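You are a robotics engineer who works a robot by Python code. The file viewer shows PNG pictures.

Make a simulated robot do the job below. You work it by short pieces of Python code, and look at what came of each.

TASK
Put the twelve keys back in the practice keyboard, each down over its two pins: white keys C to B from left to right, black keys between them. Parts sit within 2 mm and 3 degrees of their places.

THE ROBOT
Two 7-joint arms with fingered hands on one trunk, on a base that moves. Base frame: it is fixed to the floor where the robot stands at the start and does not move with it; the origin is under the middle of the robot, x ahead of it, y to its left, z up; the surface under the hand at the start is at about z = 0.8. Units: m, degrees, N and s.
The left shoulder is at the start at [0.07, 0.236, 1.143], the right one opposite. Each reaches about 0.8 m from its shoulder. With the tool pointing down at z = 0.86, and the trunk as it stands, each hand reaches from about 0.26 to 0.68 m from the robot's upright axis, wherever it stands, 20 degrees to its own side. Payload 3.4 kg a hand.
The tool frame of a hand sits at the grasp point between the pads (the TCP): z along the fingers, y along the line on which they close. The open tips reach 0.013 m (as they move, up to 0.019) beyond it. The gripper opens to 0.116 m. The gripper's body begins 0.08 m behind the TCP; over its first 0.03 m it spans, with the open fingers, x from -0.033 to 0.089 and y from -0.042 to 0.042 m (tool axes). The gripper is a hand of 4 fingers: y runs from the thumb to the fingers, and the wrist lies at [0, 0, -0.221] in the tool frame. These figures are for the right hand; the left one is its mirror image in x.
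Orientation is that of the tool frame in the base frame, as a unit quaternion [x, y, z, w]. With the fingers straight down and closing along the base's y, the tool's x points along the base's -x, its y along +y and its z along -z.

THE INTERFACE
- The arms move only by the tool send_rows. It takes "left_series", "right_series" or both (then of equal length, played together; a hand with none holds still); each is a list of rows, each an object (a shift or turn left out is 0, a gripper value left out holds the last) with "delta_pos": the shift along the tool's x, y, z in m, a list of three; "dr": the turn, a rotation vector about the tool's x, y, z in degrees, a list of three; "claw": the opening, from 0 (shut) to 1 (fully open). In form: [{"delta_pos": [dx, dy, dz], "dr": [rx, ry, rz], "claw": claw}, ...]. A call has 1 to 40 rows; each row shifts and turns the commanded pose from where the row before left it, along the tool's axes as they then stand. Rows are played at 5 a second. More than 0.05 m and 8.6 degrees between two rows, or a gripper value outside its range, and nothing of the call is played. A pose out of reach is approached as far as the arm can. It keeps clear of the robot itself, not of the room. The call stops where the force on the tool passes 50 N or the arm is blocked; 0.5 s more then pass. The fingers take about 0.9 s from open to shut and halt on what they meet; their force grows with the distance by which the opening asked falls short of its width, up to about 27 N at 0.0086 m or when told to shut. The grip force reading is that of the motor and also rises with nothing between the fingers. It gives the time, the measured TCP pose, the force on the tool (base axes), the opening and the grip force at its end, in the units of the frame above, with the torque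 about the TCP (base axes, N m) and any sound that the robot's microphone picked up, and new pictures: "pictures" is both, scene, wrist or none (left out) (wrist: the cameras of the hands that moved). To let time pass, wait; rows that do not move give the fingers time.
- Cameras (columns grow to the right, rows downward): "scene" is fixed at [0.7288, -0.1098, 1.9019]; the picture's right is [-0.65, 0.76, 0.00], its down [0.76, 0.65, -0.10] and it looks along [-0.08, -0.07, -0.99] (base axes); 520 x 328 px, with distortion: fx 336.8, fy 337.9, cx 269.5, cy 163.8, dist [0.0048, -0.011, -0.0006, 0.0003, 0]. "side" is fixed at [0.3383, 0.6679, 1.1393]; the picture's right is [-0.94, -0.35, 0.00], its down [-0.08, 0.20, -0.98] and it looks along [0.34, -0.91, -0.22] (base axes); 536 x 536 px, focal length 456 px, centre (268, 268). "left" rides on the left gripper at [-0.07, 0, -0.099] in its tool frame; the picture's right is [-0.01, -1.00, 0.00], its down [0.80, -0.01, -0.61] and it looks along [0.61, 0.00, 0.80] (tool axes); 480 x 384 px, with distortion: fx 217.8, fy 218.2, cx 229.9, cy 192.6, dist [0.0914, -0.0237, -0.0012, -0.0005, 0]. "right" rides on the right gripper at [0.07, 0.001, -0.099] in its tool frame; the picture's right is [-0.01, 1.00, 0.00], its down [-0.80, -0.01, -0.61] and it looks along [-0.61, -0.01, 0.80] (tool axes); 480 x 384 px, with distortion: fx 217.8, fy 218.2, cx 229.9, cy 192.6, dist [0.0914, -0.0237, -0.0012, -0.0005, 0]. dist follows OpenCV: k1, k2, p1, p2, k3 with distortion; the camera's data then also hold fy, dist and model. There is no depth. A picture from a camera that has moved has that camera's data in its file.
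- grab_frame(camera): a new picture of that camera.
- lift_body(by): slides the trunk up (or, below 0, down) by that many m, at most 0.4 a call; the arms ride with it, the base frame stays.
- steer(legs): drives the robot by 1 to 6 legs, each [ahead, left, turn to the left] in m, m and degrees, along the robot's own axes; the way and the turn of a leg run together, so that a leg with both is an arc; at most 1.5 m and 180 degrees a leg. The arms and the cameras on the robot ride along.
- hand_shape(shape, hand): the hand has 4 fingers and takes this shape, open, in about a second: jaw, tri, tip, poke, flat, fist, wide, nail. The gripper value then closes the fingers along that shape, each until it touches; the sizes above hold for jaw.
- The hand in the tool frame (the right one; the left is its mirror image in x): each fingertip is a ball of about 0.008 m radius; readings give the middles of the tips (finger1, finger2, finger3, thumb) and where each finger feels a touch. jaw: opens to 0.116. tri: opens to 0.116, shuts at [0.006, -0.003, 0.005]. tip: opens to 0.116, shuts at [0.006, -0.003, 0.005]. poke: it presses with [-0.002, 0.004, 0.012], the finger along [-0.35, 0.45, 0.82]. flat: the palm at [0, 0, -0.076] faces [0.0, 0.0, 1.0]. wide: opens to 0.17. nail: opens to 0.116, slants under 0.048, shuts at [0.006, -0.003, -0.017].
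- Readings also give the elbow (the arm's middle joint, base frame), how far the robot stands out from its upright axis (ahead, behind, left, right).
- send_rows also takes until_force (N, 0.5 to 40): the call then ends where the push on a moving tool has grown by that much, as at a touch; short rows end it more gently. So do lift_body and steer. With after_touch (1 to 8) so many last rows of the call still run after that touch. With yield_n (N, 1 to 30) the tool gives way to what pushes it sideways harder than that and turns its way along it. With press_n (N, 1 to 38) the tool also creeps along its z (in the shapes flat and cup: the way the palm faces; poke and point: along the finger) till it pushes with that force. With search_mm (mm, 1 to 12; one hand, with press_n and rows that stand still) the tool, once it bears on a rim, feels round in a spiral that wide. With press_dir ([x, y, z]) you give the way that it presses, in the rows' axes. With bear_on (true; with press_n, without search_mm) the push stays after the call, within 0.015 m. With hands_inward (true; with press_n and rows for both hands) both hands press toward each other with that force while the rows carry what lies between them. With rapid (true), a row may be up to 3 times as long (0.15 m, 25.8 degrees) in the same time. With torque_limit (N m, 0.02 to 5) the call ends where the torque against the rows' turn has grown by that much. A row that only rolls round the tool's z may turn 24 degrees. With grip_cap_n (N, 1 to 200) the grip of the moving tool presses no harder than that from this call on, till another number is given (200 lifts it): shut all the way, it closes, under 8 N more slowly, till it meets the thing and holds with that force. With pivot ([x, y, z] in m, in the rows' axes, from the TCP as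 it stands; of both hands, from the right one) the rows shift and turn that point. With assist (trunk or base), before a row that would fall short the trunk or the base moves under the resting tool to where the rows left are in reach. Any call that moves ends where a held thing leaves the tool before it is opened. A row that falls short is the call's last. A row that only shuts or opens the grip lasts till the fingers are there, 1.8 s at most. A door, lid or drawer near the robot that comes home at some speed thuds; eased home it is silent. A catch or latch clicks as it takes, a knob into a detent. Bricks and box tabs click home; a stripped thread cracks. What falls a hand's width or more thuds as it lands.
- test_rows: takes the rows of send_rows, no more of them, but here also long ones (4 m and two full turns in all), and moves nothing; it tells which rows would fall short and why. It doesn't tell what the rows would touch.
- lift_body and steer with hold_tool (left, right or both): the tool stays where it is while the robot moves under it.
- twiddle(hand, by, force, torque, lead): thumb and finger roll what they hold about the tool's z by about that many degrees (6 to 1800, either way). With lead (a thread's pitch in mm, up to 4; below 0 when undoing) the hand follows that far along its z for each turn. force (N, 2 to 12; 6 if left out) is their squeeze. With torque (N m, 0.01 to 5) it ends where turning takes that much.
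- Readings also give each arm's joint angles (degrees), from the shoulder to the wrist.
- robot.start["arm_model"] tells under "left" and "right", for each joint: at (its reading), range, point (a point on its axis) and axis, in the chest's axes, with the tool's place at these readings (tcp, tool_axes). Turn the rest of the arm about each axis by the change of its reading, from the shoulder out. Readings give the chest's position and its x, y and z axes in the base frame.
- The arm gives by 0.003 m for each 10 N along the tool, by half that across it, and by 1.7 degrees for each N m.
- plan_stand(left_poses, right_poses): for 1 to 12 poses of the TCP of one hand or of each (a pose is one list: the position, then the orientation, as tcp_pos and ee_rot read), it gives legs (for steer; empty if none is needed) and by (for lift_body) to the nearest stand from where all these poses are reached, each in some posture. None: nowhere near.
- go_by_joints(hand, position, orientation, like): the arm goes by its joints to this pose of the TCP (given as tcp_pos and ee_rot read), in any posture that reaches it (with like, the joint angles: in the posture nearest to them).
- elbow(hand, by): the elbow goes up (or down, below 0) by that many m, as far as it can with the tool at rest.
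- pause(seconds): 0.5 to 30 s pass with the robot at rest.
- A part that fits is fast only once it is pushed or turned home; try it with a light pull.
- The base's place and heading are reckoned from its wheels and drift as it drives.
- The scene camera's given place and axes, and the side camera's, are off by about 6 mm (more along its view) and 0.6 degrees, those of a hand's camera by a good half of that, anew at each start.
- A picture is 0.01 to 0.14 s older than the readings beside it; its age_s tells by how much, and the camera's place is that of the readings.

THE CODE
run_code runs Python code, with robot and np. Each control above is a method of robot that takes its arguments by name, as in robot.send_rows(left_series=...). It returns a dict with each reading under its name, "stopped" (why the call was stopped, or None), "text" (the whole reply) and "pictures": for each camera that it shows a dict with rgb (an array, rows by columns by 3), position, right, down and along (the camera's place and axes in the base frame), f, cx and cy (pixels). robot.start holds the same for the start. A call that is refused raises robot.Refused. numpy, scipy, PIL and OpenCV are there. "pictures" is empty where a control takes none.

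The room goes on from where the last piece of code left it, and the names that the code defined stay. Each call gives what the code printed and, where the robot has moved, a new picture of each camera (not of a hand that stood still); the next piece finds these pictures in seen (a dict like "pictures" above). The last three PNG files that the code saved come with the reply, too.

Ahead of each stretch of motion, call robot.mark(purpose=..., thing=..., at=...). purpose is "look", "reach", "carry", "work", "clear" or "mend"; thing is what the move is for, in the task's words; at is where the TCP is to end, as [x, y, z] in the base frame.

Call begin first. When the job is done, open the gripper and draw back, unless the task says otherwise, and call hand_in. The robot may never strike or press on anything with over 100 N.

Request:
begin()

```text
The code runs in /workdir/runs/start0.
clock: 0.0
left_tcp_pos: [0.4512, 0.0461, 1.1395]
left_ee_rot: [0.0, 1.0, 0.0, 0.0]
left_ft_force: [-0.3, 0.0, -0.7]
left_ft_torque: [0.0, -0.01, 0.01]
left_opening: 0.1161
left_grip_force: 0.1
left_shape: jaw
left_fingertips: [[-0.0197, 0.0669, 0.0052], [0.0182, 0.0655, 0.0049], [0.0186, -0.0666, 0.0049], [-0.019, -0.0659, 0.0041]]
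left_joint angles: [110.4, 18.5, -76.7, 81.1, -72.8, 111.7, -21.8]
left_elbow: [0.3191, 0.2968, 1.2428]
right_tcp_pos: [0.3869, -0.2908, 1.1153]
right_ee_rot: [0.0, 1.0, 0.001, 0.0]
right_ft_force: [-0.2, 0.5, -0.1]
right_ft_torque: [0.01, 0.0, 0.02]
right_opening: 0.1158
right_grip_force: 0.1
right_shape: jaw
right_fingertips: [[0.0188, 0.0658, 0.0054], [-0.0186, 0.0658, 0.0055], [-0.0191, -0.0655, 0.0055], [0.0199, -0.0662, 0.005]]
right_joint angles: [-3.1, 136.3, 19.4, 111.4, -42.2, 84.3, 118.6]
right_elbow: [0.1071, -0.4164, 1.3449]
trunk travel left (down, up): [-0.65, 0.29]
robot x, y, heading: [-0.0007, 0.0003, 0.1]
stands out: [0.547, 0.263, 0.365, 0.496]
chest position: [0.0028, -0.0019, 1.1433]
chest axes: [[1.0, 0.0, -0.0024], [0.0, 1.0, 0.0008], [0.0024, -0.0008, 1.0]]
at 0 s; pictures: scene, right, left, side
```

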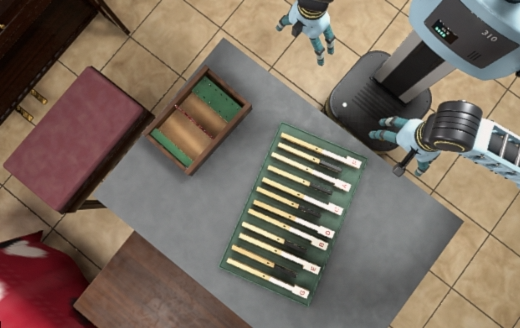

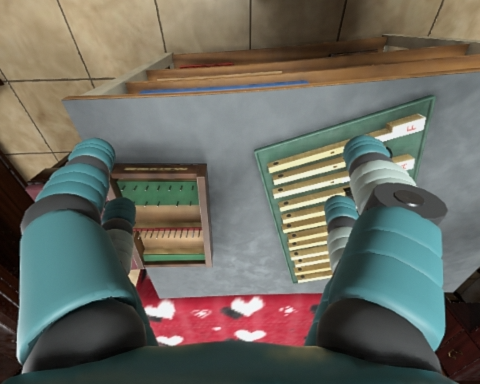

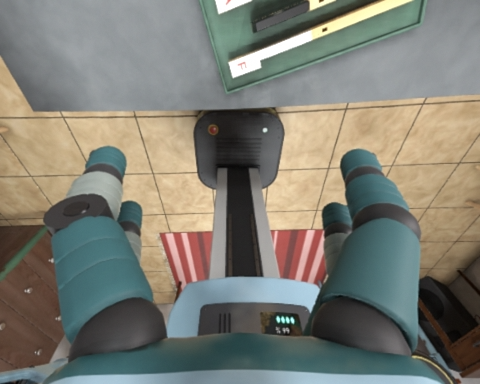

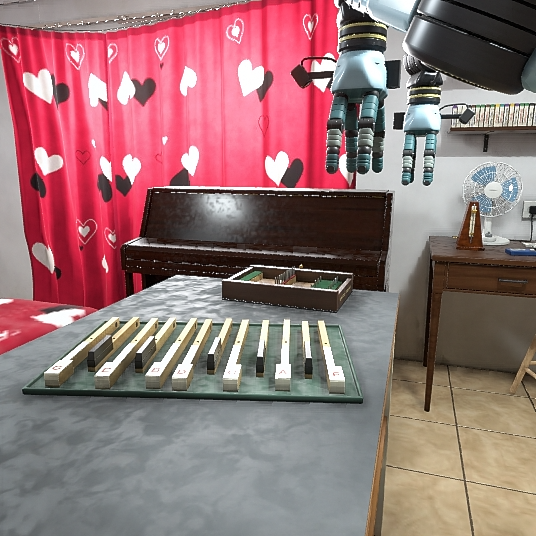

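```python
from PIL import Image
import cv2, json
print(robot.start.keys())
P=robot.start['pictures']
for k,v in P.items():
    print(k,{a:(b if a!='rgb' else b.shape) for a,b in v.items()})
def crop(im,box,s,name,interp=cv2.INTER_CUBIC):
    x0,y0,x1,y1=box
    c=im[y0:y1,x0:x1]
    c=cv2.resize(c,None,fx=s,fy=s,interpolation=interp)
    Image.fromarray(c).save(name)
crop(P['scene']['rgb'],(205,110,385,320),6,'a.png')
crop(P['scene']['rgb'],(135,55,265,185),8,'b.png')
crop(P['side']['rgb'],(10,250,380,420),4,'c.png')
print(robot.start['arm_model'])
```

```text
dict_keys(['stopped', 'text', 'clock', 'left_tcp_pos', 'left_ee_rot', 'left_ft_force', 'left_ft_torque', 'left_opening', 'left_grip_force', 'left_shape', 'left_fingertips', 'left_joint angles', 'left_elbow', 'right_tcp_pos', 'right_ee_rot', 'right_ft_force', 'right_ft_torque', 'right_opening', 'right_grip_force', 'right_shape', 'right_fingertips', 'right_joint angles', 'right_elbow', 'trunk travel left (down, up)', 'robot x, y, heading', 'stands out', 'chest position', 'chest axes', 'pictures', 'arm_model'])
scene {'position': array([ 0.7288, -0.1098,  1.9019]), 'right': array([-0.6486,  0.7611,  0.    ]), 'down': array([ 0.757 ,  0.645 , -0.1046]), 'along': array([-0.0796, -0.0678, -0.9945]), 'f': 336.8, 'cx': 269.5, 'cy': 163.8, 'fy': 337.9, 'dist': array([ 0.0048, -0.011 , -0.0006,  0.0003,  0.    ]), 'model': 'radial', 'age_s': 0.015, 'rgb': (328, 520, 3)}
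right {'position': array([ 0.317 , -0.2909,  1.214 ]), 'right': array([0.0092, 1.    , 0.001 ]), 'down': array([ 0.7951, -0.0079,  0.6065]), 'along': array([ 0.6065, -0.0048, -0.7951]), 'f': 217.8, 'cx': 229.9, 'cy': 192.6, 'fy': 218.2, 'dist': array([ 0.0914, -0.0237, -0.0012, -0.0005,  0.    ]), 'model': 'radial', 'age_s': 0.023, 'rgb': (384, 480, 3)}
left {'position': array([0.5201, 0.0464, 1.239 ]), 'right': array([ 8.2e-03, -1.0e+00,  5.0e-04]), 'down': array([-0.7936, -0.0061,  0.6084]), 'along': array([-0.6084, -0.0054, -0.7936]), 'f': 217.8, 'cx': 229.9, 'cy': 192.6, 'fy': 218.2, 'dist': array([ 0.0914, -0.0237, -0.0012, -0.0005,  0.    ]), 'model': 'radial', 'age_s': 0.04, 'rgb': (384, 480, 3)}
side {'position': array([0.3383, 0.6679, 1.1393]), 'right': array([-0.9373, -0.3485,  0.    ]), 'down': array([-0.0757,  0.2037, -0.9761]), 'along': array([ 0.3402, -0.9149, -0.2173]), 'f': 455.7, 'cx': 268.0, 'cy': 268.0, 'age_s': 0.02, 'rgb': (536, 536, 3)}
{'left': {'at': [110.36, 18.48, -76.74, 81.1, -72.79, 111.65, -21.78], 'range': [[-66.0, 170.0], [-23.0, 147.0], [-147.0, 147.0], [2.0, 144.0], [-164.0, 164.0], [-115.0, 115.0], [-172.0, 172.0]], 'point': [[0.0672, 0.1702, 0.0001], [0.0672, 0.2371, 0.0001], [0.1401, 0.2631, 0.0273], [0.3162, 0.2974, 0.1001], [0.3738, 0.2267, 0.1441], [0.4447, 0.0486, 0.2207], [0.4449, 0.0486, 0.1657]], 'axis': [[0.0, -1.0, 0.0008], [-0.3503, 0.0008, 0.9367], [-0.8884, -0.3172, -0.3319], [0.409, -0.2182, -0.8861], [-0.3436, 0.8627, -0.371], [0.9286, 0.3712, 0.0032], [-0.0038, 0.0009, 1.0]], 'slides': [False, False, False, False, False, False, False], 'tcp': [0.4455, 0.0484, -0.0007], 'tool_axes': [[-1.0, -0.0001, -0.0038], [-0.0001, 1.0, -0.0009], [0.0038, -0.0009, -1.0]]}, 'right': {'at': [-3.09, 136.34, 19.43, 111.41, -42.17, 84.31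, 118.57], 'range': [[-66.0, 170.0], [-23.0, 147.0], [-147.0, 147.0], [2.0, 144.0], [-164.0, 164.0], [-115.0, 115.0], [-172.0, 172.0]], 'point': [[0.0672, -0.1682, 0.0004], [0.0672, -0.2351, 0.0005], [0.0703, -0.2917, 0.0598], [0.1047, -0.4169, 0.2034], [0.2006, -0.3865, 0.2153], [0.381, -0.2883, 0.1955], [0.3813, -0.2883, 0.1405]], 'axis': [[0.0, -1.0, 0.0008], [-0.9987, 0.0, 0.0514], [0.0372, -0.6898, 0.7231], [-0.2987, 0.6828, 0.6667], [0.8743, 0.4759, -0.0957], [-0.4783, 0.8782, -0.0021], [0.004, -0.0001, -1.0]], 'slides': [False, False, False, False, False, False, False], 'tcp': [0.3819, -0.2884, -0.0259], 'tool_axes': [[-1.0, -0.0001, -0.004], [-0.0001, 1.0, -0.0001], [0.004, -0.0001, -1.0]]}}
at 0 s; pictures: a.png, b.png, c.png
```

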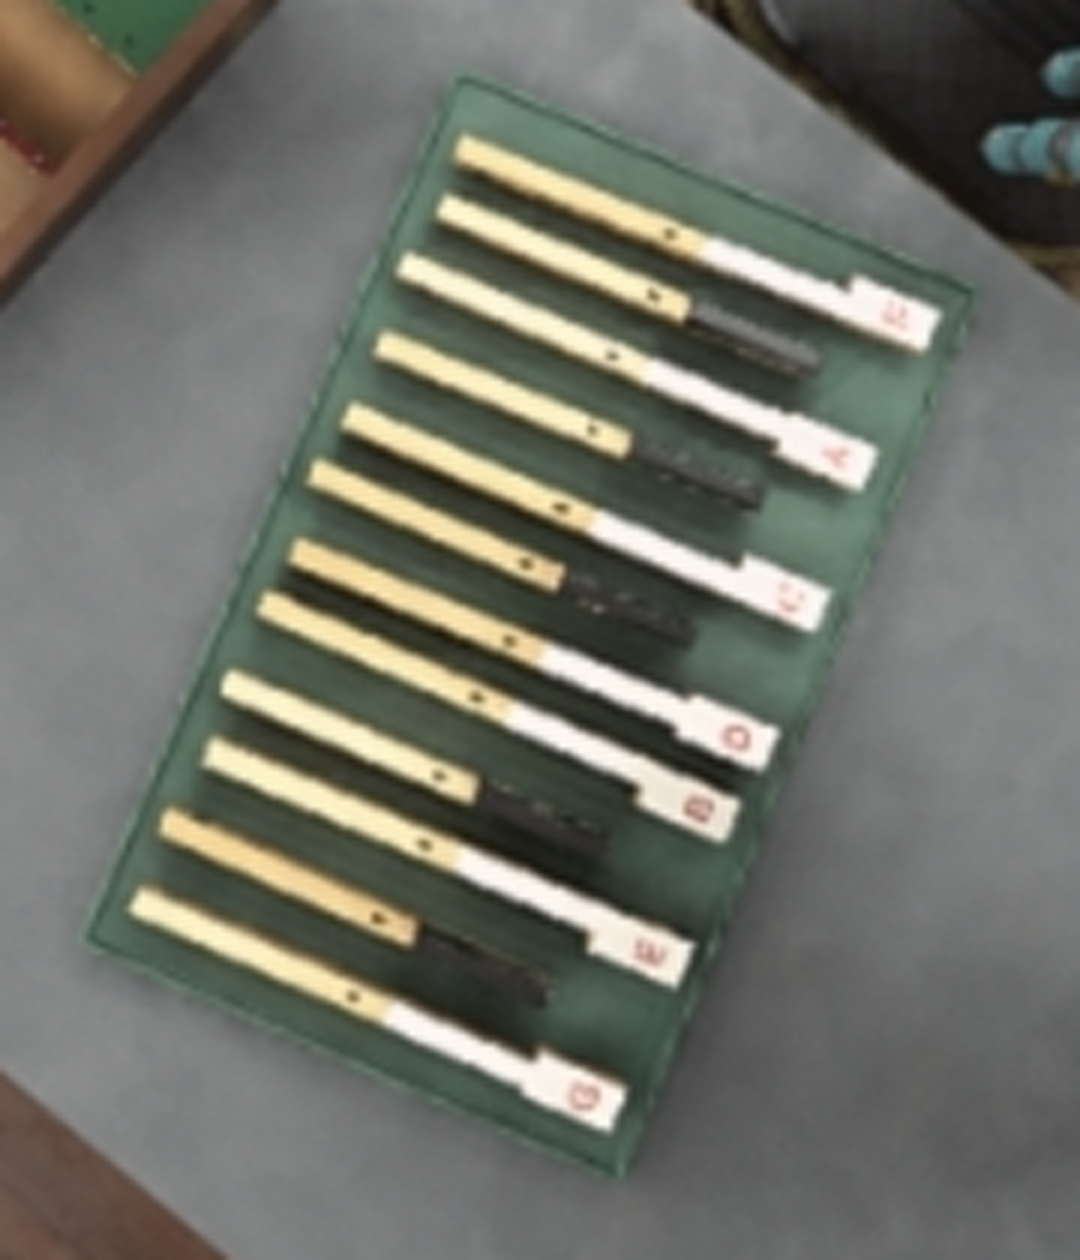

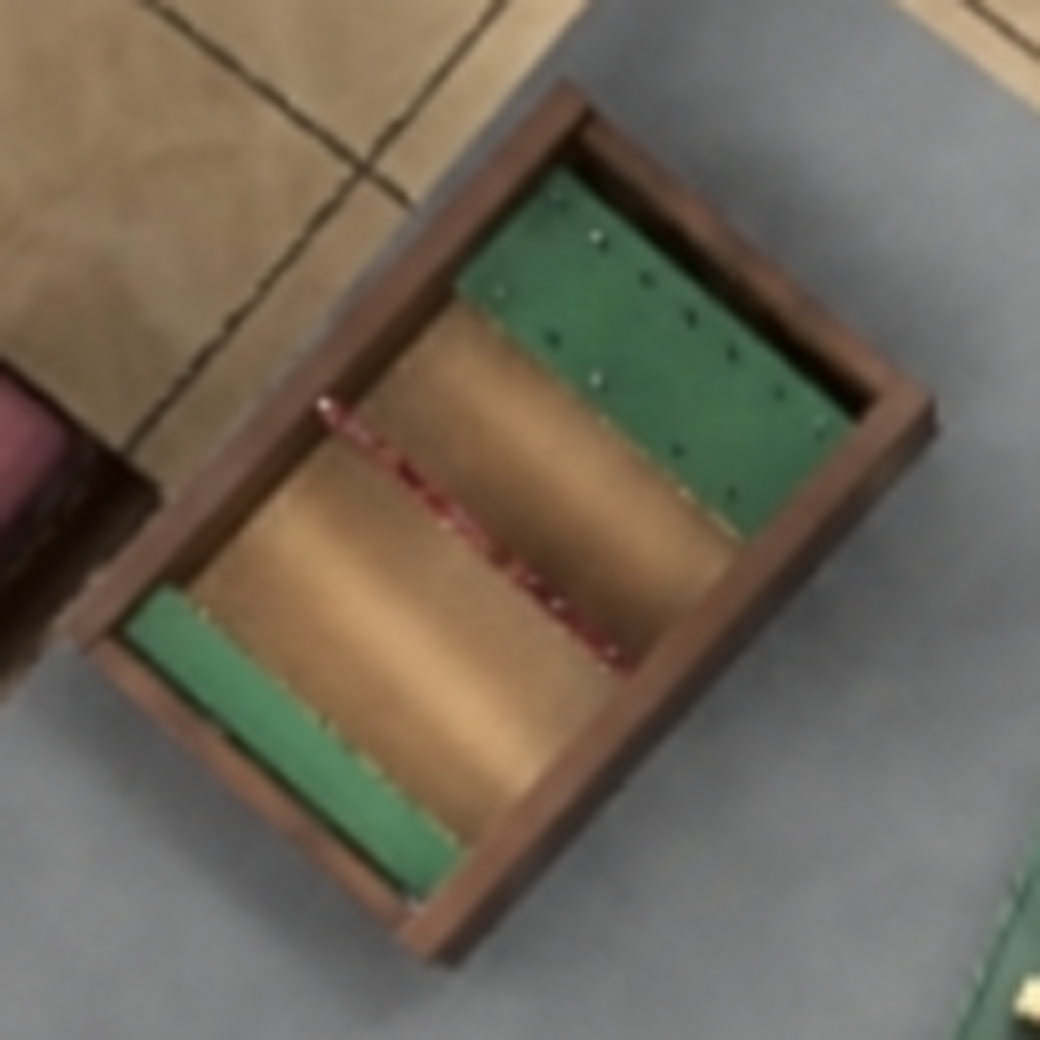

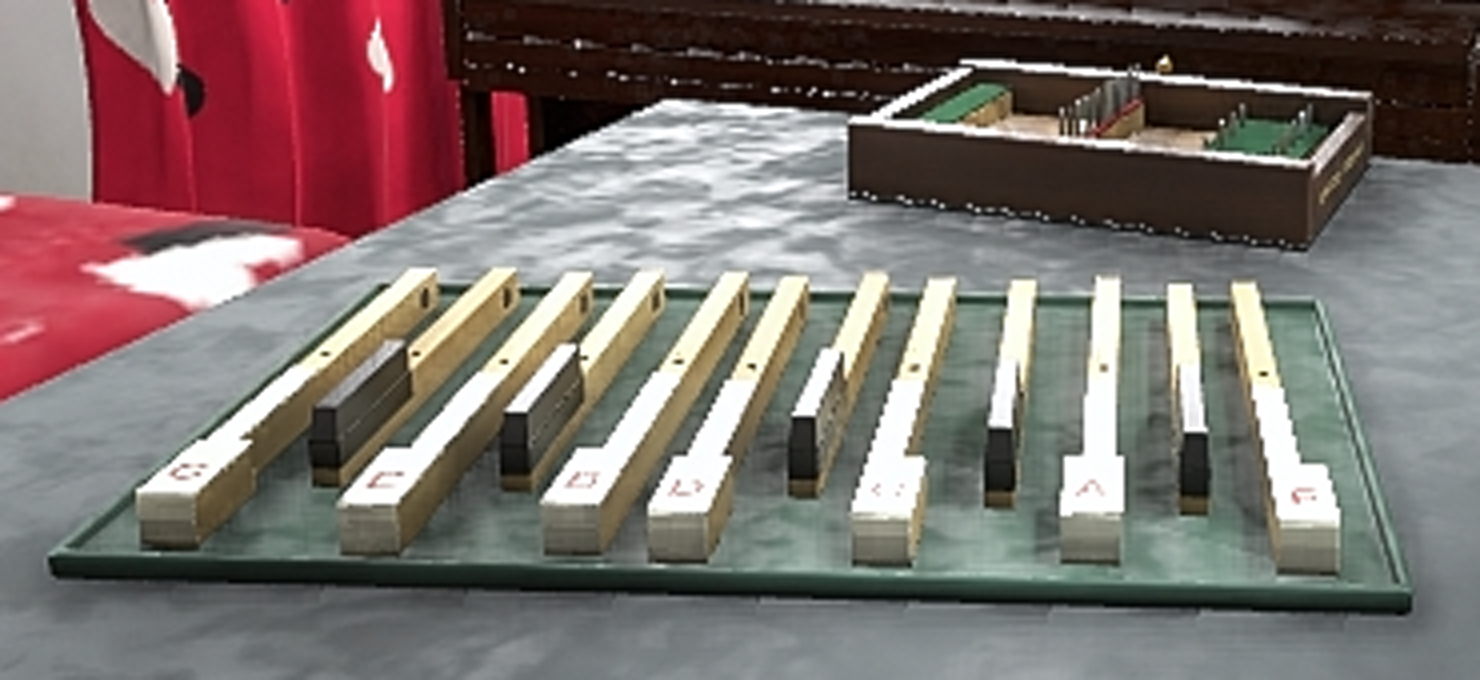

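```python
crop(P['right']['rgb'],(90,150,230,280),8,'a.png')
crop(P['right']['rgb'],(240,80,450,300),5,'b.png')
crop(P['left']['rgb'],(180,0,440,110),6,'c.png')
def ray(cam,uv):
    uv=np.atleast_2d(np.array(uv,float))
    K=np.array([[cam['f'],0,cam['cx']],[0,cam.get('fy',cam['f']),cam['cy']],[0,0,1]])
    d=np.array(cam.get('dist',np.zeros(5)),float)
    n=cv2.undistortPointsIter(uv.reshape(-1,1,2),K,d,None,None,(3,50,1e-10)).reshape(-1,2)
    Rm=np.array([cam['right'],cam['down'],cam['along']]).T
    return (Rm@np.c_[n,np.ones(len(n))].T).T
def onz(cam,uv,z):
    r=ray(cam,uv); p=np.array(cam['position'])
    return p+r*((z-p[2])/r[:,2])[:,None]
def proj(cam,X):
    X=np.atleast_2d(np.array(X,float))
    Rm=np.array([cam['right'],cam['down'],cam['along']])
    c=(X-cam['position'])@Rm.T
    K=np.array([[cam['f'],0,cam['cx']],[0,cam.get('fy',cam['f']),cam['cy']],[0,0,1]])
    d=np.array(cam.get('dist',np.zeros(5)),float)
    return cv2.projectPoints(c,np.zeros(3),np.zeros(3),K,d)[0].reshape(-1,2)
def tri(obs):
    A=np.zeros((3,3));b=np.zeros(3)
    for cam,uv in obs:
        r=ray(cam,uv)[0];r/=np.linalg.norm(r)
        M=np.eye(3)-np.outer(r,r);A+=M;b+=M@cam['position']
    X=np.linalg.solve(A,b)
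    return X,[np.round(proj(c,X)[0]-uv,1) for c,uv in obs]
np.set_printoptions(precision=4,suppress=True,linewidth=150)
S=P['scene'];D=P['side']
def A_(x,y): return (205+(x+.5)/6-.5,110+(y+.5)/6-.5)
def B_(x,y): return (135+(x+.5)/8-.5,55+(y+.5)/8-.5)
def C_(x,y): return (10+(x+.5)/4-.5,250+(y+.5)/4-.5)
print('tray')
for a,c in [((462,75),(1318,298)),((975,290),(1410,592)),((622,1175),(50,558)),((85,940),(380,287))]:
    print(tri([(S,A_(*a)),(D,C_(*c))]))
print('holes')
for a,c in [((670,234),(1263,374)),((612,355),(1103,367)),((561,508),(915,367)),((510,640),(751,366)),((477,697),(679,361)),((424,845),(503,361)),((353,997),(326,354))]:
    print(tri([(S,A_(*a)),(D,C_(*c))]))
print('frame')
for a,c in [((562,80),(1370,95)),((930,395),(1310,165)),((430,962),(850,122)),((60,630),(962,62))]:
    print(tri([(S,B_(*a)),(D,C_(*c))]))
```

```text
tray
(array([ 0.5138, -0.2421,  0.8148]), [array([-0.3,  0.7]), array([ 1.1, -0.2])])
(array([0.4209, 0.0462, 0.8085]), [array([-0.2,  0.3]), array([ 0.7, -0.1])])
(array([0.9047, 0.1997, 0.8085]), [array([0.2, 1.9]), array([4. , 0.3])])
(array([ 0.9959, -0.0933,  0.81  ]), [array([-0.1,  1.4]), array([2. , 0.2])])
holes
(array([ 0.5098, -0.0996,  0.8263]), [array([-0.3,  0.7]), array([ 1.3, -0.2])])
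(array([ 0.5802, -0.0814,  0.8266]), [array([-0.3,  0.8]), array([ 1.4, -0.2])])
(array([ 0.6602, -0.0499,  0.8272]), [array([-0.2,  0.8]), array([ 1.5, -0.1])])
(array([ 0.7309, -0.0256,  0.8268]), [array([-0.2,  1. ]), array([ 1.8, -0. ])])
(array([ 0.7648, -0.0195,  0.8267]), [array([-0.2,  1.1]), array([ 1.9, -0. ])])
(array([0.8408, 0.0087, 0.8265]), [array([-0.1,  1.2]), array([2.1, 0.1])])
(array([0.923 , 0.0306, 0.8266]), [array([-0.1,  1.3]), array([2.1, 0.2])])
frame
(array([ 0.5408, -0.5457,  0.8564]), [array([-0.5,  1.2]), array([ 1.5, -0.4])])
(array([ 0.5416, -0.3489,  0.8574]), [array([-0.4,  0.9]), array([ 1.3, -0.3])])
(array([ 0.838 , -0.3495,  0.8567]), [array([-0.3,  1. ]), array([ 1.3, -0.1])])
(array([ 0.8385, -0.546 ,  0.8565]), [array([-0.6,  2.1]), array([ 2.3, -0.2])])
at 0 s; pictures: a.png, b.png, c.png
```

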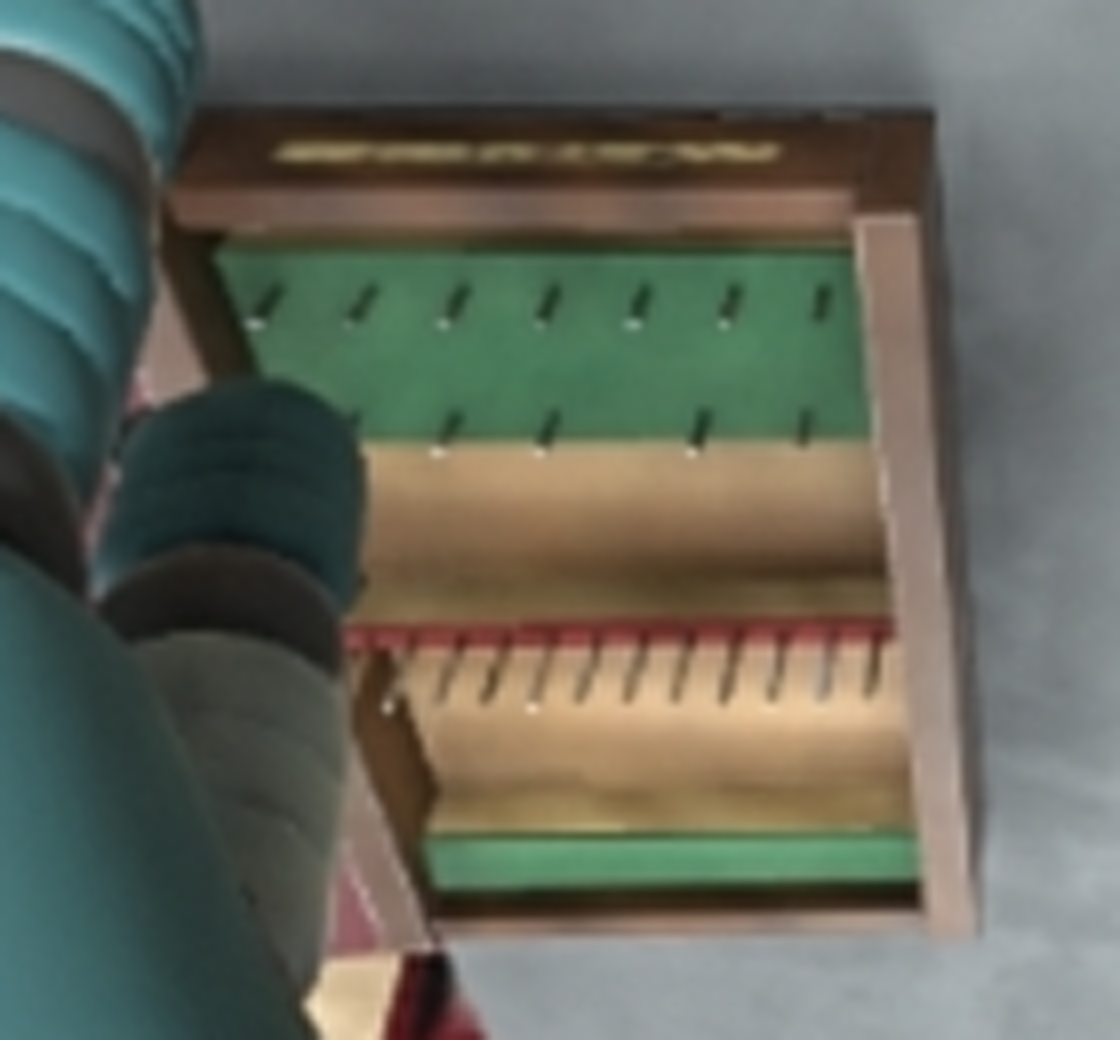

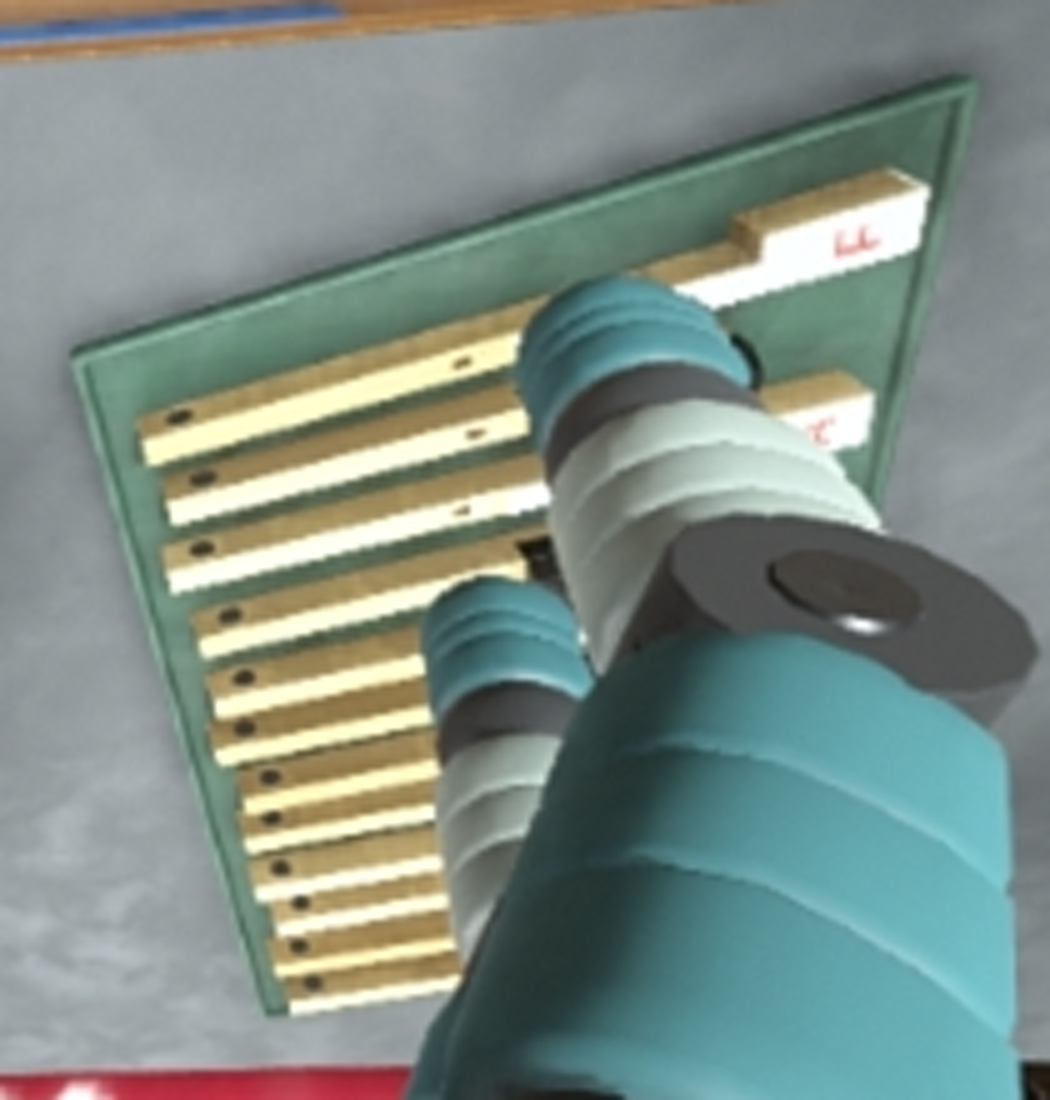

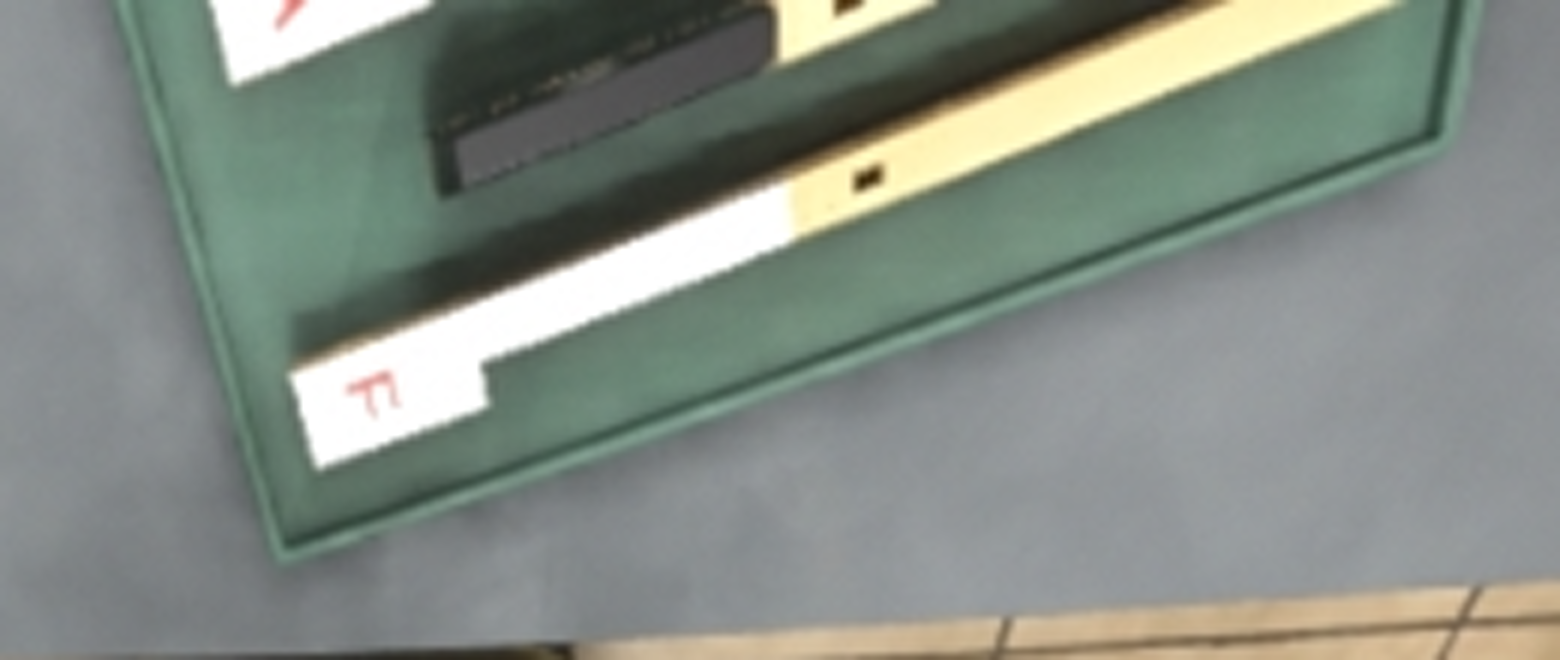

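```python
def ortho(cam,z,x0,x1,y0,y1,res,grid=0.1,rgb=None):
    # rows: x descending (up = +x), cols: y descending (left = +y)
    xs=np.arange(x1,x0,-res);ys=np.arange(y1,y0,-res)
    X,Y=np.meshgrid(xs,ys,indexing='ij')
    pts=np.c_[X.ravel(),Y.ravel(),np.full(X.size,z)]
    uv=fproj(cam,pts).reshape(X.shape+(2,)).astype(np.float32)
    im=cv2.remap(cam['rgb'] if rgb is None else rgb,uv[...,0],uv[...,1],cv2.INTER_CUBIC)
    im=np.ascontiguousarray(im)
    if grid:
        for x in np.arange(np.ceil(x0/grid)*grid,x1,grid):
            r=int(round((x1-x)/res));cv2.line(im,(0,r),(im.shape[1],r),(255,255,0),1);cv2.putText(im,'%.3g'%x,(2,r-2),0,.45,(0,255,255),1)
        for y in np.arange(np.ceil(y0/grid)*grid,y1,grid):
            c=int(round((y1-y)/res));cv2.line(im,(c,0),(c,im.shape[0]),(255,255,0),1);cv2.putText(im,'%.3g'%round(y,4),(c+2,12),0,.45,(0,255,255),1)
    return im
def fproj(cam,X):
    X=np.atleast_2d(X)
    Rm=np.array([cam['right'],cam['down'],cam['along']])
    c=(X-cam['position'])@Rm.T
    zz=np.maximum(c[:,2],1e-3)
    x=c[:,0]/zz;y=c[:,1]/zz
    k1,k2,p1,p2,k3=cam.get('dist',np.zeros(5))
    r2=x*x+y*y;r2c=np.minimum(r2,3.0);g=1+k1*r2c+k2*r2c**2+k3*r2c**3
    xd=x*g+2*p1*x*y+p2*(r2+2*x*x);yd=y*g+p1*(r2+2*y*y)+2*p2*x*y
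    return np.c_[cam['f']*xd+cam['cx'],cam.get('fy',cam['f'])*yd+cam['cy']]
Image.fromarray(ortho(S,0.80,0.1,1.5,-1.0,0.7,0.0015)).save('a.png')
Image.fromarray(ortho(S,0.0,-0.5,1.8,-1.5,1.2,0.0025,grid=0.2)).save('b.png')
print(onz(S,[(222,39),(464,221),(92,196)],0.8))
for z in (0,0.1,0.2,0.3):
    print(z,onz(S,[(327,103),(338,124),(366,146),(378,50),(432,95)],z))
    print('  L',onz(P['left'],[(195,125),(207,112),(275,112),(284,125),(203,185)],z))
```

```text
[[ 0.4205 -0.5859  0.8   ]
 [ 0.3743  0.4135  0.8   ]
 [ 1.0958 -0.5567  0.8   ]]
0 [[ 0.0926 -0.2149  0.    ]
 [ 0.1468 -0.0885  0.    ]
 [ 0.142   0.1137  0.    ]
 [-0.3474 -0.1888  0.    ]
 [-0.3382  0.2183  0.    ]]
  L [[ 0.0564  0.2422  0.    ]
 [ 0.1294  0.169   0.    ]
 [ 0.1314 -0.2065  0.    ]
 [ 0.0595 -0.2681  0.    ]
 [-0.3646  0.226   0.    ]]
0.1 [[ 0.1261 -0.2094  0.1   ]
 [ 0.1774 -0.0896  0.1   ]
 [ 0.1729  0.1019  0.1   ]
 [-0.2908 -0.1846  0.1   ]
 [-0.2821  0.201   0.1   ]]
  L [[ 0.0939  0.2264  0.1   ]
 [ 0.1609  0.1591  0.1   ]
 [ 0.1628 -0.1861  0.1   ]
 [ 0.0967 -0.2427  0.1   ]
 [-0.2932  0.2115  0.1   ]]
0.2 [[ 0.1595 -0.2038  0.2   ]
 [ 0.208  -0.0908  0.2   ]
 [ 0.2037  0.0902  0.2   ]
 [-0.2342 -0.1805  0.2   ]
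 [-0.226   0.1838  0.2   ]]
  L [[ 0.1313  0.2106  0.2   ]
 [ 0.1924  0.1492  0.2   ]
 [ 0.1941 -0.1657  0.2   ]
 [ 0.1338 -0.2174  0.2   ]
 [-0.2218  0.197   0.2   ]]
0.3 [[ 0.193  -0.1983  0.3   ]
 [ 0.2386 -0.0919  0.3   ]
 [ 0.2346  0.0784  0.3   ]
 [-0.1776 -0.1763  0.3   ]
 [-0.1699  0.1665  0.3   ]]
  L [[ 0.1687  0.1948  0.3   ]
 [ 0.224   0.1393  0.3   ]
 [ 0.2255 -0.1453  0.3   ]
 [ 0.171  -0.192   0.3   ]
 [-0.1504  0.1825  0.3   ]]
at 0 s; pictures: a.png, b.png
```

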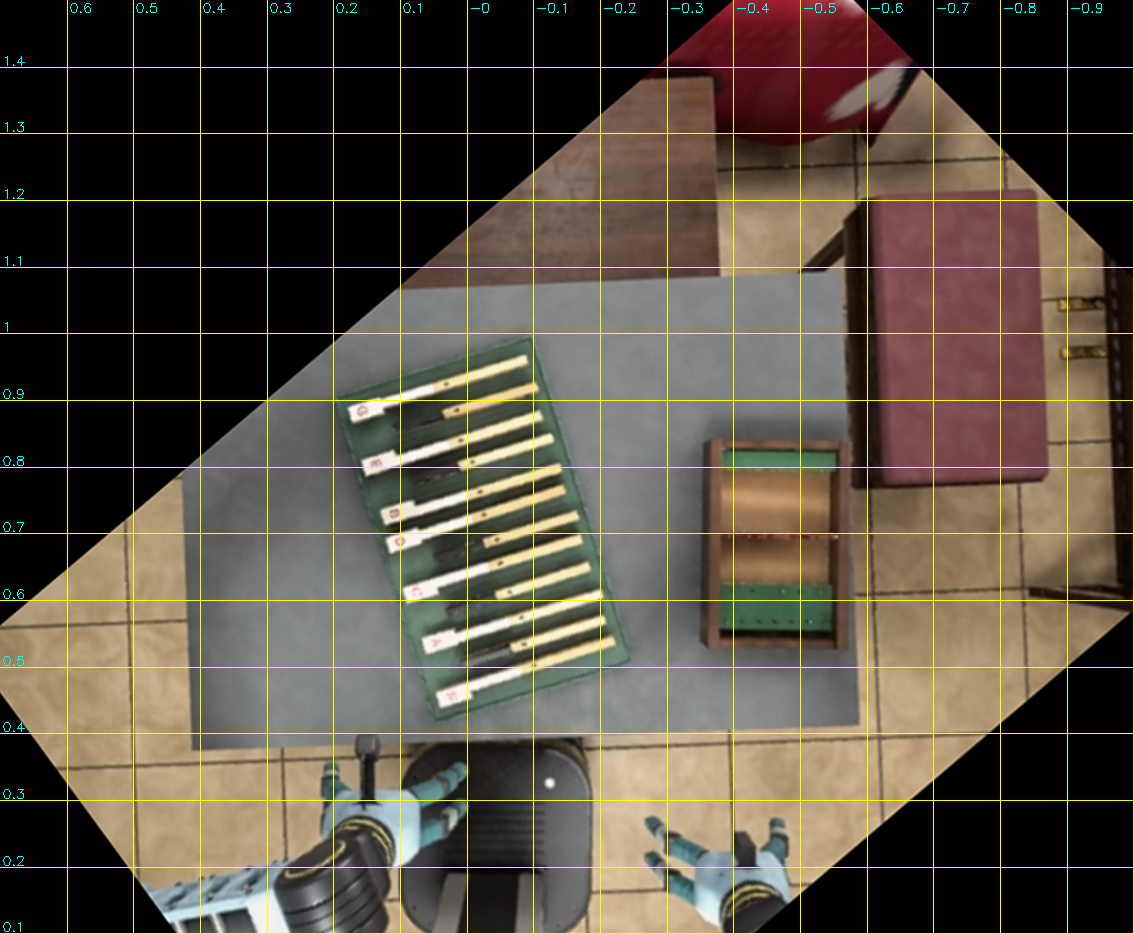

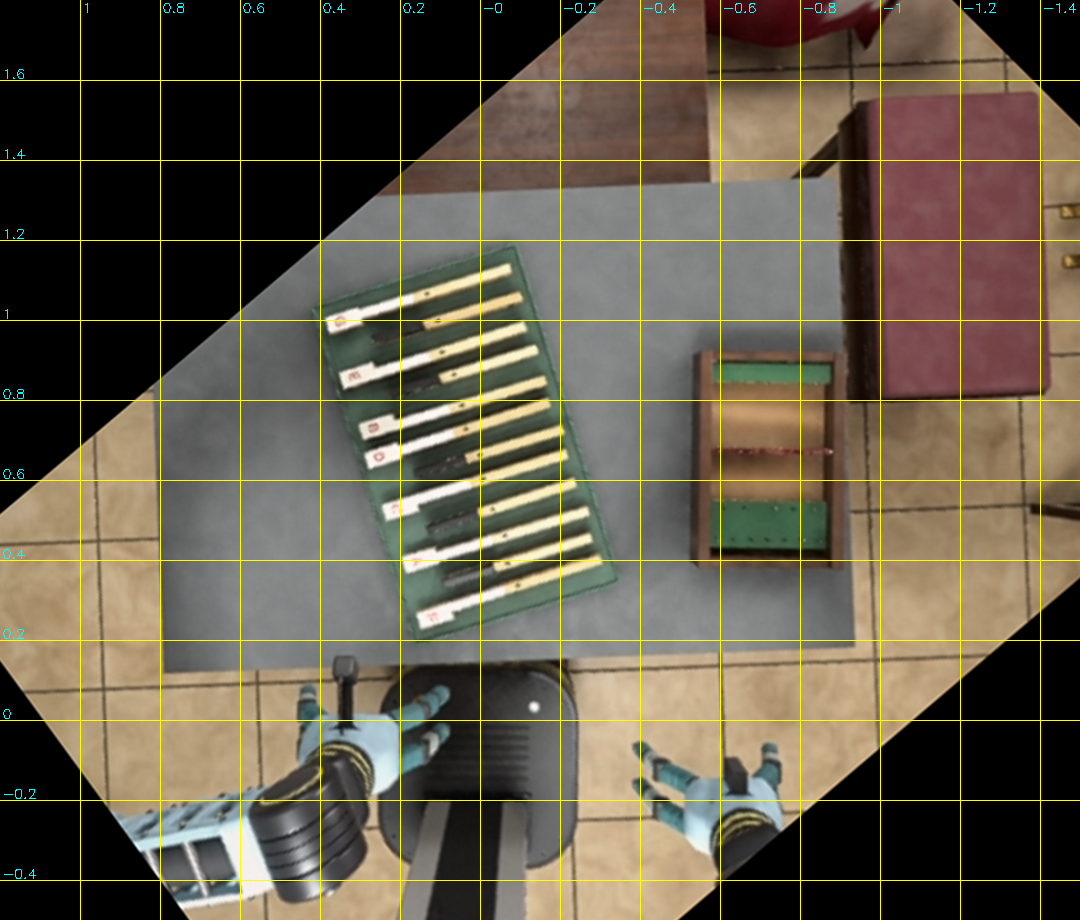

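```python
from scipy.spatial.transform import Rotation as Rot
crop(P['right']['rgb'],(40,10,480,120),3,'a.png')
crop(P['left']['rgb'],(150,90,330,384),4,'b.png')
crop(P['side']['rgb'],(210,255,365,320),10,'c.png')
print(onz(P['right'],[(166,53),(384,35)],0.0))
print(onz(P['right'],[(64,98),(470,55)],0.8))
def Rdown(yaw,pitch=0):
    # tool -x (camera's view) points along heading yaw
    return Rot.from_euler('z',yaw,degrees=True)*Rot.from_quat([0,1,0,0])*Rot.from_euler('y',pitch,degrees=True)
def pose(p,yaw,pitch=0): return list(p)+list(Rdown(yaw,pitch).as_quat())
ps=[pose([0.50,-0.07,0.83],-72),pose([0.915,0.06,0.83],-72),pose([0.915,0.06,0.92],-72),pose([0.66,-0.37,0.87],0),pose([0.66,-0.53,0.87],0),pose([0.66,-0.53,0.93],0)]
r=robot.plan_stand(right_poses=ps);print(r['text'])
r=robot.plan_stand(left_poses=ps);print(r['text'])
```

```text
[[ 0.436  -0.584   0.    ]
 [ 0.3913  0.3797  0.    ]]
[[ 0.4253 -0.5778  0.8   ]
 [ 0.3724  0.0773  0.8   ]]
legs: None
by: None
legs: None
by: None
at 0 s; pictures: scene, side, a.png, b.png, c.png
```

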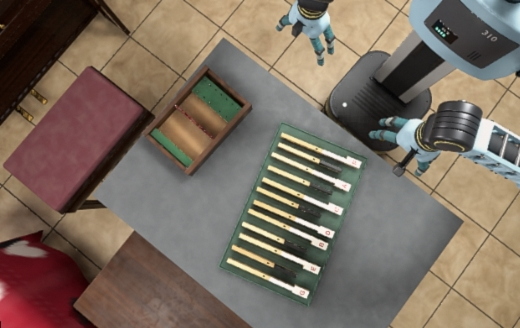

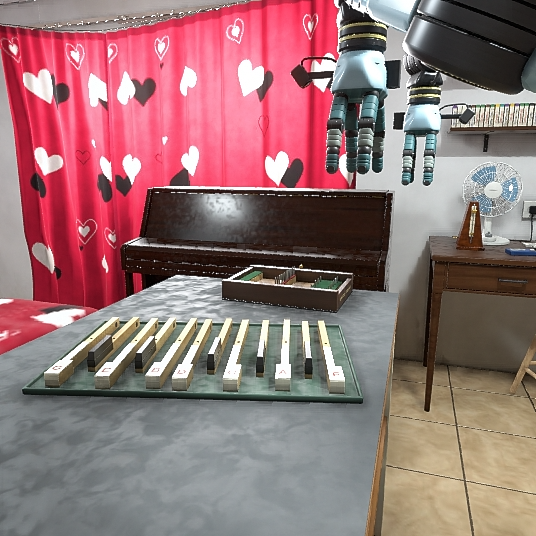

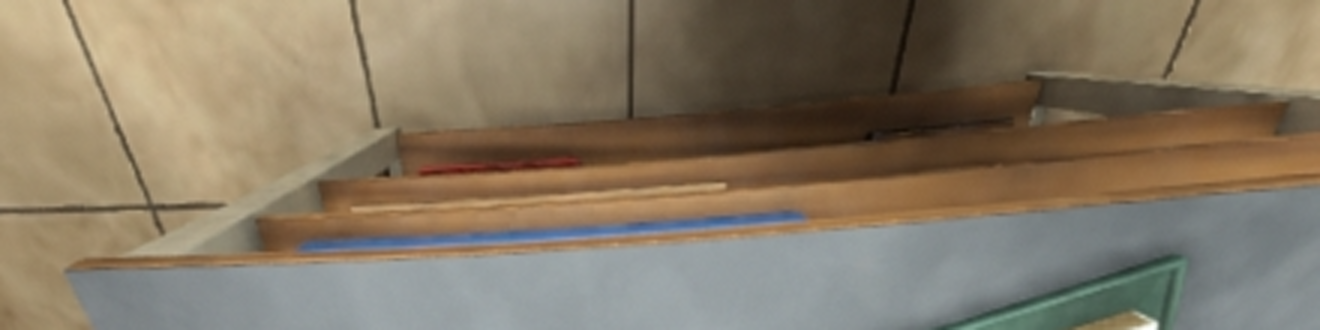

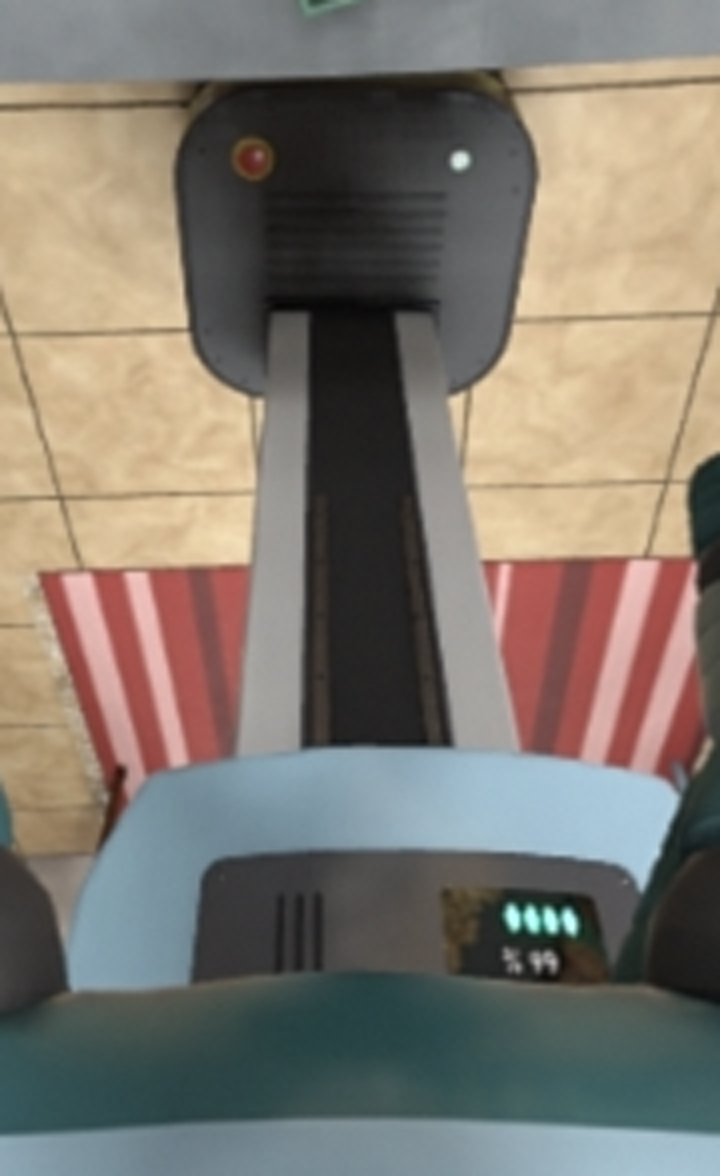

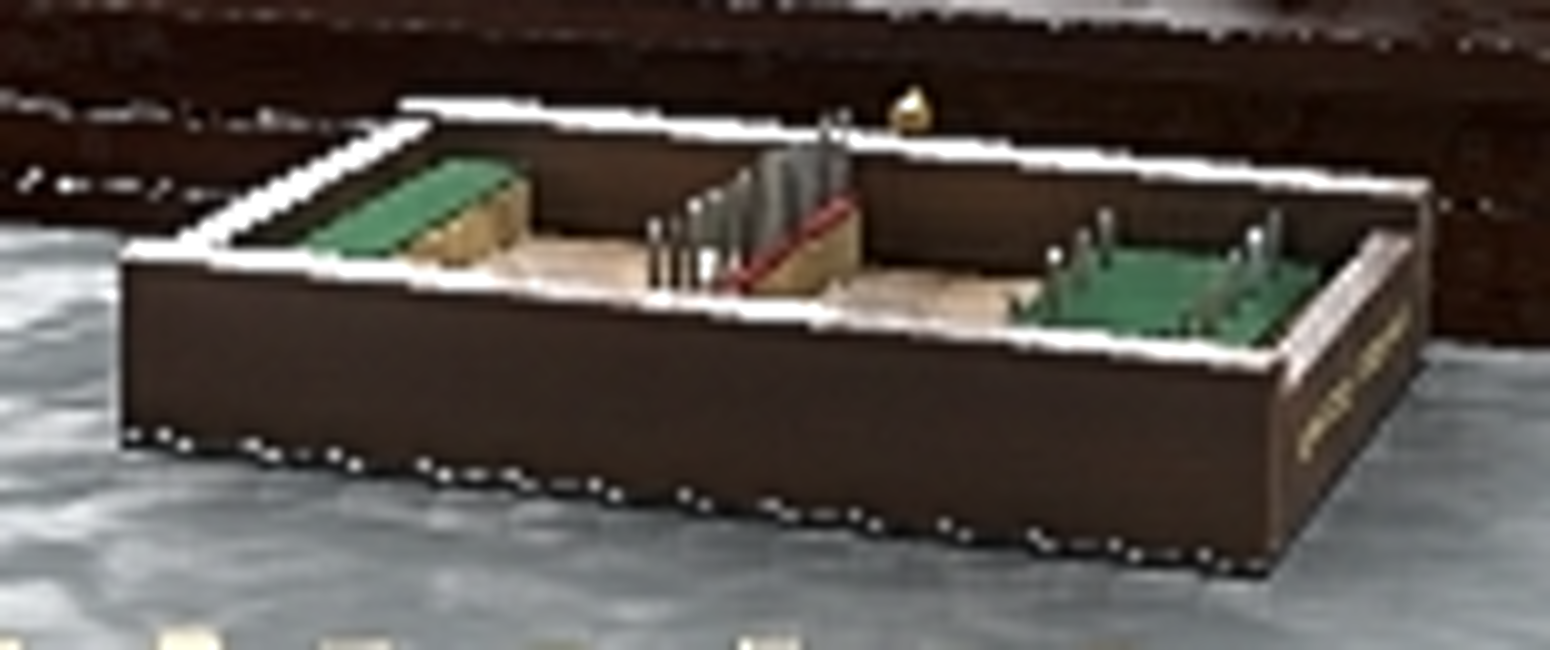

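```python
for nm,pp in [('G',ps[1:3]),('G+kb',ps[1:]),('F+kb',[ps[0]]+ps[3:])]:
    for h in ('left','right'):
        r=robot.plan_stand(**{h+'_poses':pp});print(nm,h,r['text'].replace('\n',' '))
AM=robot.start['arm_model']
def rodr(a,t):
    K=np.array([[0,-a[2],a[1]],[a[2],0,-a[0]],[-a[1],a[0],0]])
    return np.eye(3)+np.sin(t)*K+(1-np.cos(t))*K@K
def fk(h,q,full=False):
    m=AM[h];Rr=np.eye(3);t=np.zeros(3);pts=[];axs=[]
    for i in range(7):
        a=np.array(m['axis'][i]);a=a/np.linalg.norm(a);p=np.array(m['point'][i])
        pts.append(Rr@p+t);axs.append(Rr@a)
        Ri=rodr(a,np.radians(q[i]-m['at'][i]))
        t=t+Rr@(p-Ri@p);Rr=Rr@Ri
    pos=Rr@np.array(m['tcp'])+t;Rt=Rr@np.array(m['tool_axes']).T
    return (pos,Rt,np.array(pts),np.array(axs)) if full else (pos,Rt)
def ik(h,p,Rm,q0,iters=60,margin=3):
    rg=np.array(AM[h]['range']);q=np.array(q0,float)
    for it in range(iters):
        pos,Rt,pts,axs=fk(h,q,True)
        e=np.r_[p-pos,0.2*cv2.Rodrigues(Rm@Rt.T)[0].ravel()]
        if np.linalg.norm(e)<3e-4: return q,True
        J=np.r_[np.cross(axs,pos-pts).T,0.2*axs.T]
        free=np.ones(7)
        for k in range(2):
            Jf=J*free
            dq=np.degrees(Jf.T@np.linalg.solve(Jf@Jf.T+4e-4*np.eye(6),e))
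            bad=((q<=rg[:,0]+margin+1e-6)&(dq<0))|((q>=rg[:,1]-margin-1e-6)&(dq>0))
            if not bad.any():break
            free[bad]=0
        dq*=min(1,20/max(1e-9,np.abs(dq).max()))
        q=np.clip(q+dq,rg[:,0]+margin,rg[:,1]-margin)
    return q,False
for h in('left','right'):
    pos,Rt,pts,axs=fk(h,AM[h]['at'],True);print(h,pts,np.linalg.norm(pts[3]-pts[1]),np.linalg.norm(pts[5]-pts[3]))
    q=np.array(AM[h]['at'])
    for e in (5,20,30,45,60,90,120,141):
        q[3]=e;pos,Rt,pts,axs=fk(h,q,True);print(e,round(np.linalg.norm(pts[5]-pts[1]),3),end='; ')
    print()
```

```text
G left legs: None by: None
G right legs: [[0.75, 0.75, 0.0]] by: 0.0
G+kb left legs: None by: None
G+kb right legs: None by: None
F+kb left legs: [[0.075, -0.3, 0.0], [0.0, 0.0, -60.0]] by: 0.0
F+kb right legs: [[0.075, -0.15, 0.0], [0.0, 0.0, 30.0]] by: 0.0
left [[0.0672 0.1702 0.0001]
 [0.0672 0.2371 0.0001]
 [0.1401 0.2631 0.0273]
 [0.3162 0.2974 0.1001]
 [0.3738 0.2267 0.1441]
 [0.4447 0.0486 0.2207]
 [0.4449 0.0486 0.1657]] 0.275021980939706 0.30489022614705114
5 0.579; 20 0.578; 30 0.572; 45 0.555; 60 0.529; 90 0.449; 120 0.339; 141 0.248; 
right [[ 0.0672 -0.1682  0.0004]
 [ 0.0672 -0.2351  0.0005]
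 [ 0.0703 -0.2917  0.0598]
 [ 0.1047 -0.4169  0.2034]
 [ 0.2006 -0.3865  0.2153]
 [ 0.381  -0.2883  0.1955]
 [ 0.3813 -0.2883  0.1405]] 0.27500163635876784 0.30486400246667367
5 0.579; 20 0.578; 30 0.572; 45 0.555; 60 0.529; 90 0.449; 120 0.339; 141 0.248;
at 0 s; pictures: scene, side
```

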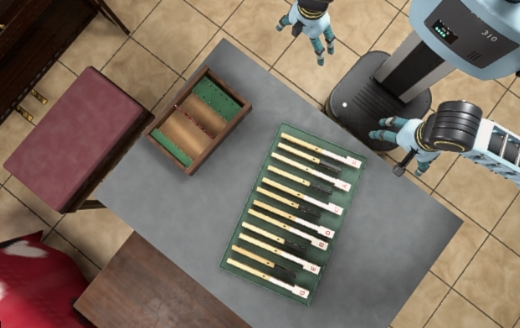

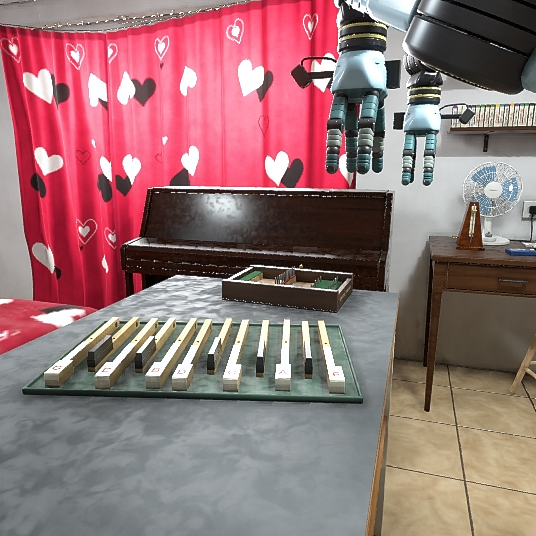

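```python
crop(P['scene']['rgb'],(315,35,445,160),8,'a.png')
X,e=tri([(S,(344.7,104.3)),(P['left'],(264.6,129.4))]);print(X,e)
a=ortho(P['left'],X[2],-0.35,0.35,-0.35,0.35,0.001,grid=0.05);b=ortho(S,X[2],-0.35,0.35,-0.35,0.35,0.001,grid=0.05)
Image.fromarray(np.hstack([a,b])).save('b.png')
```

```text
[ 0.1001 -0.1305  0.1764] [array([-0.4,  0.4]), array([-0.1,  0.6])]
at 0 s; pictures: a.png, b.png
```

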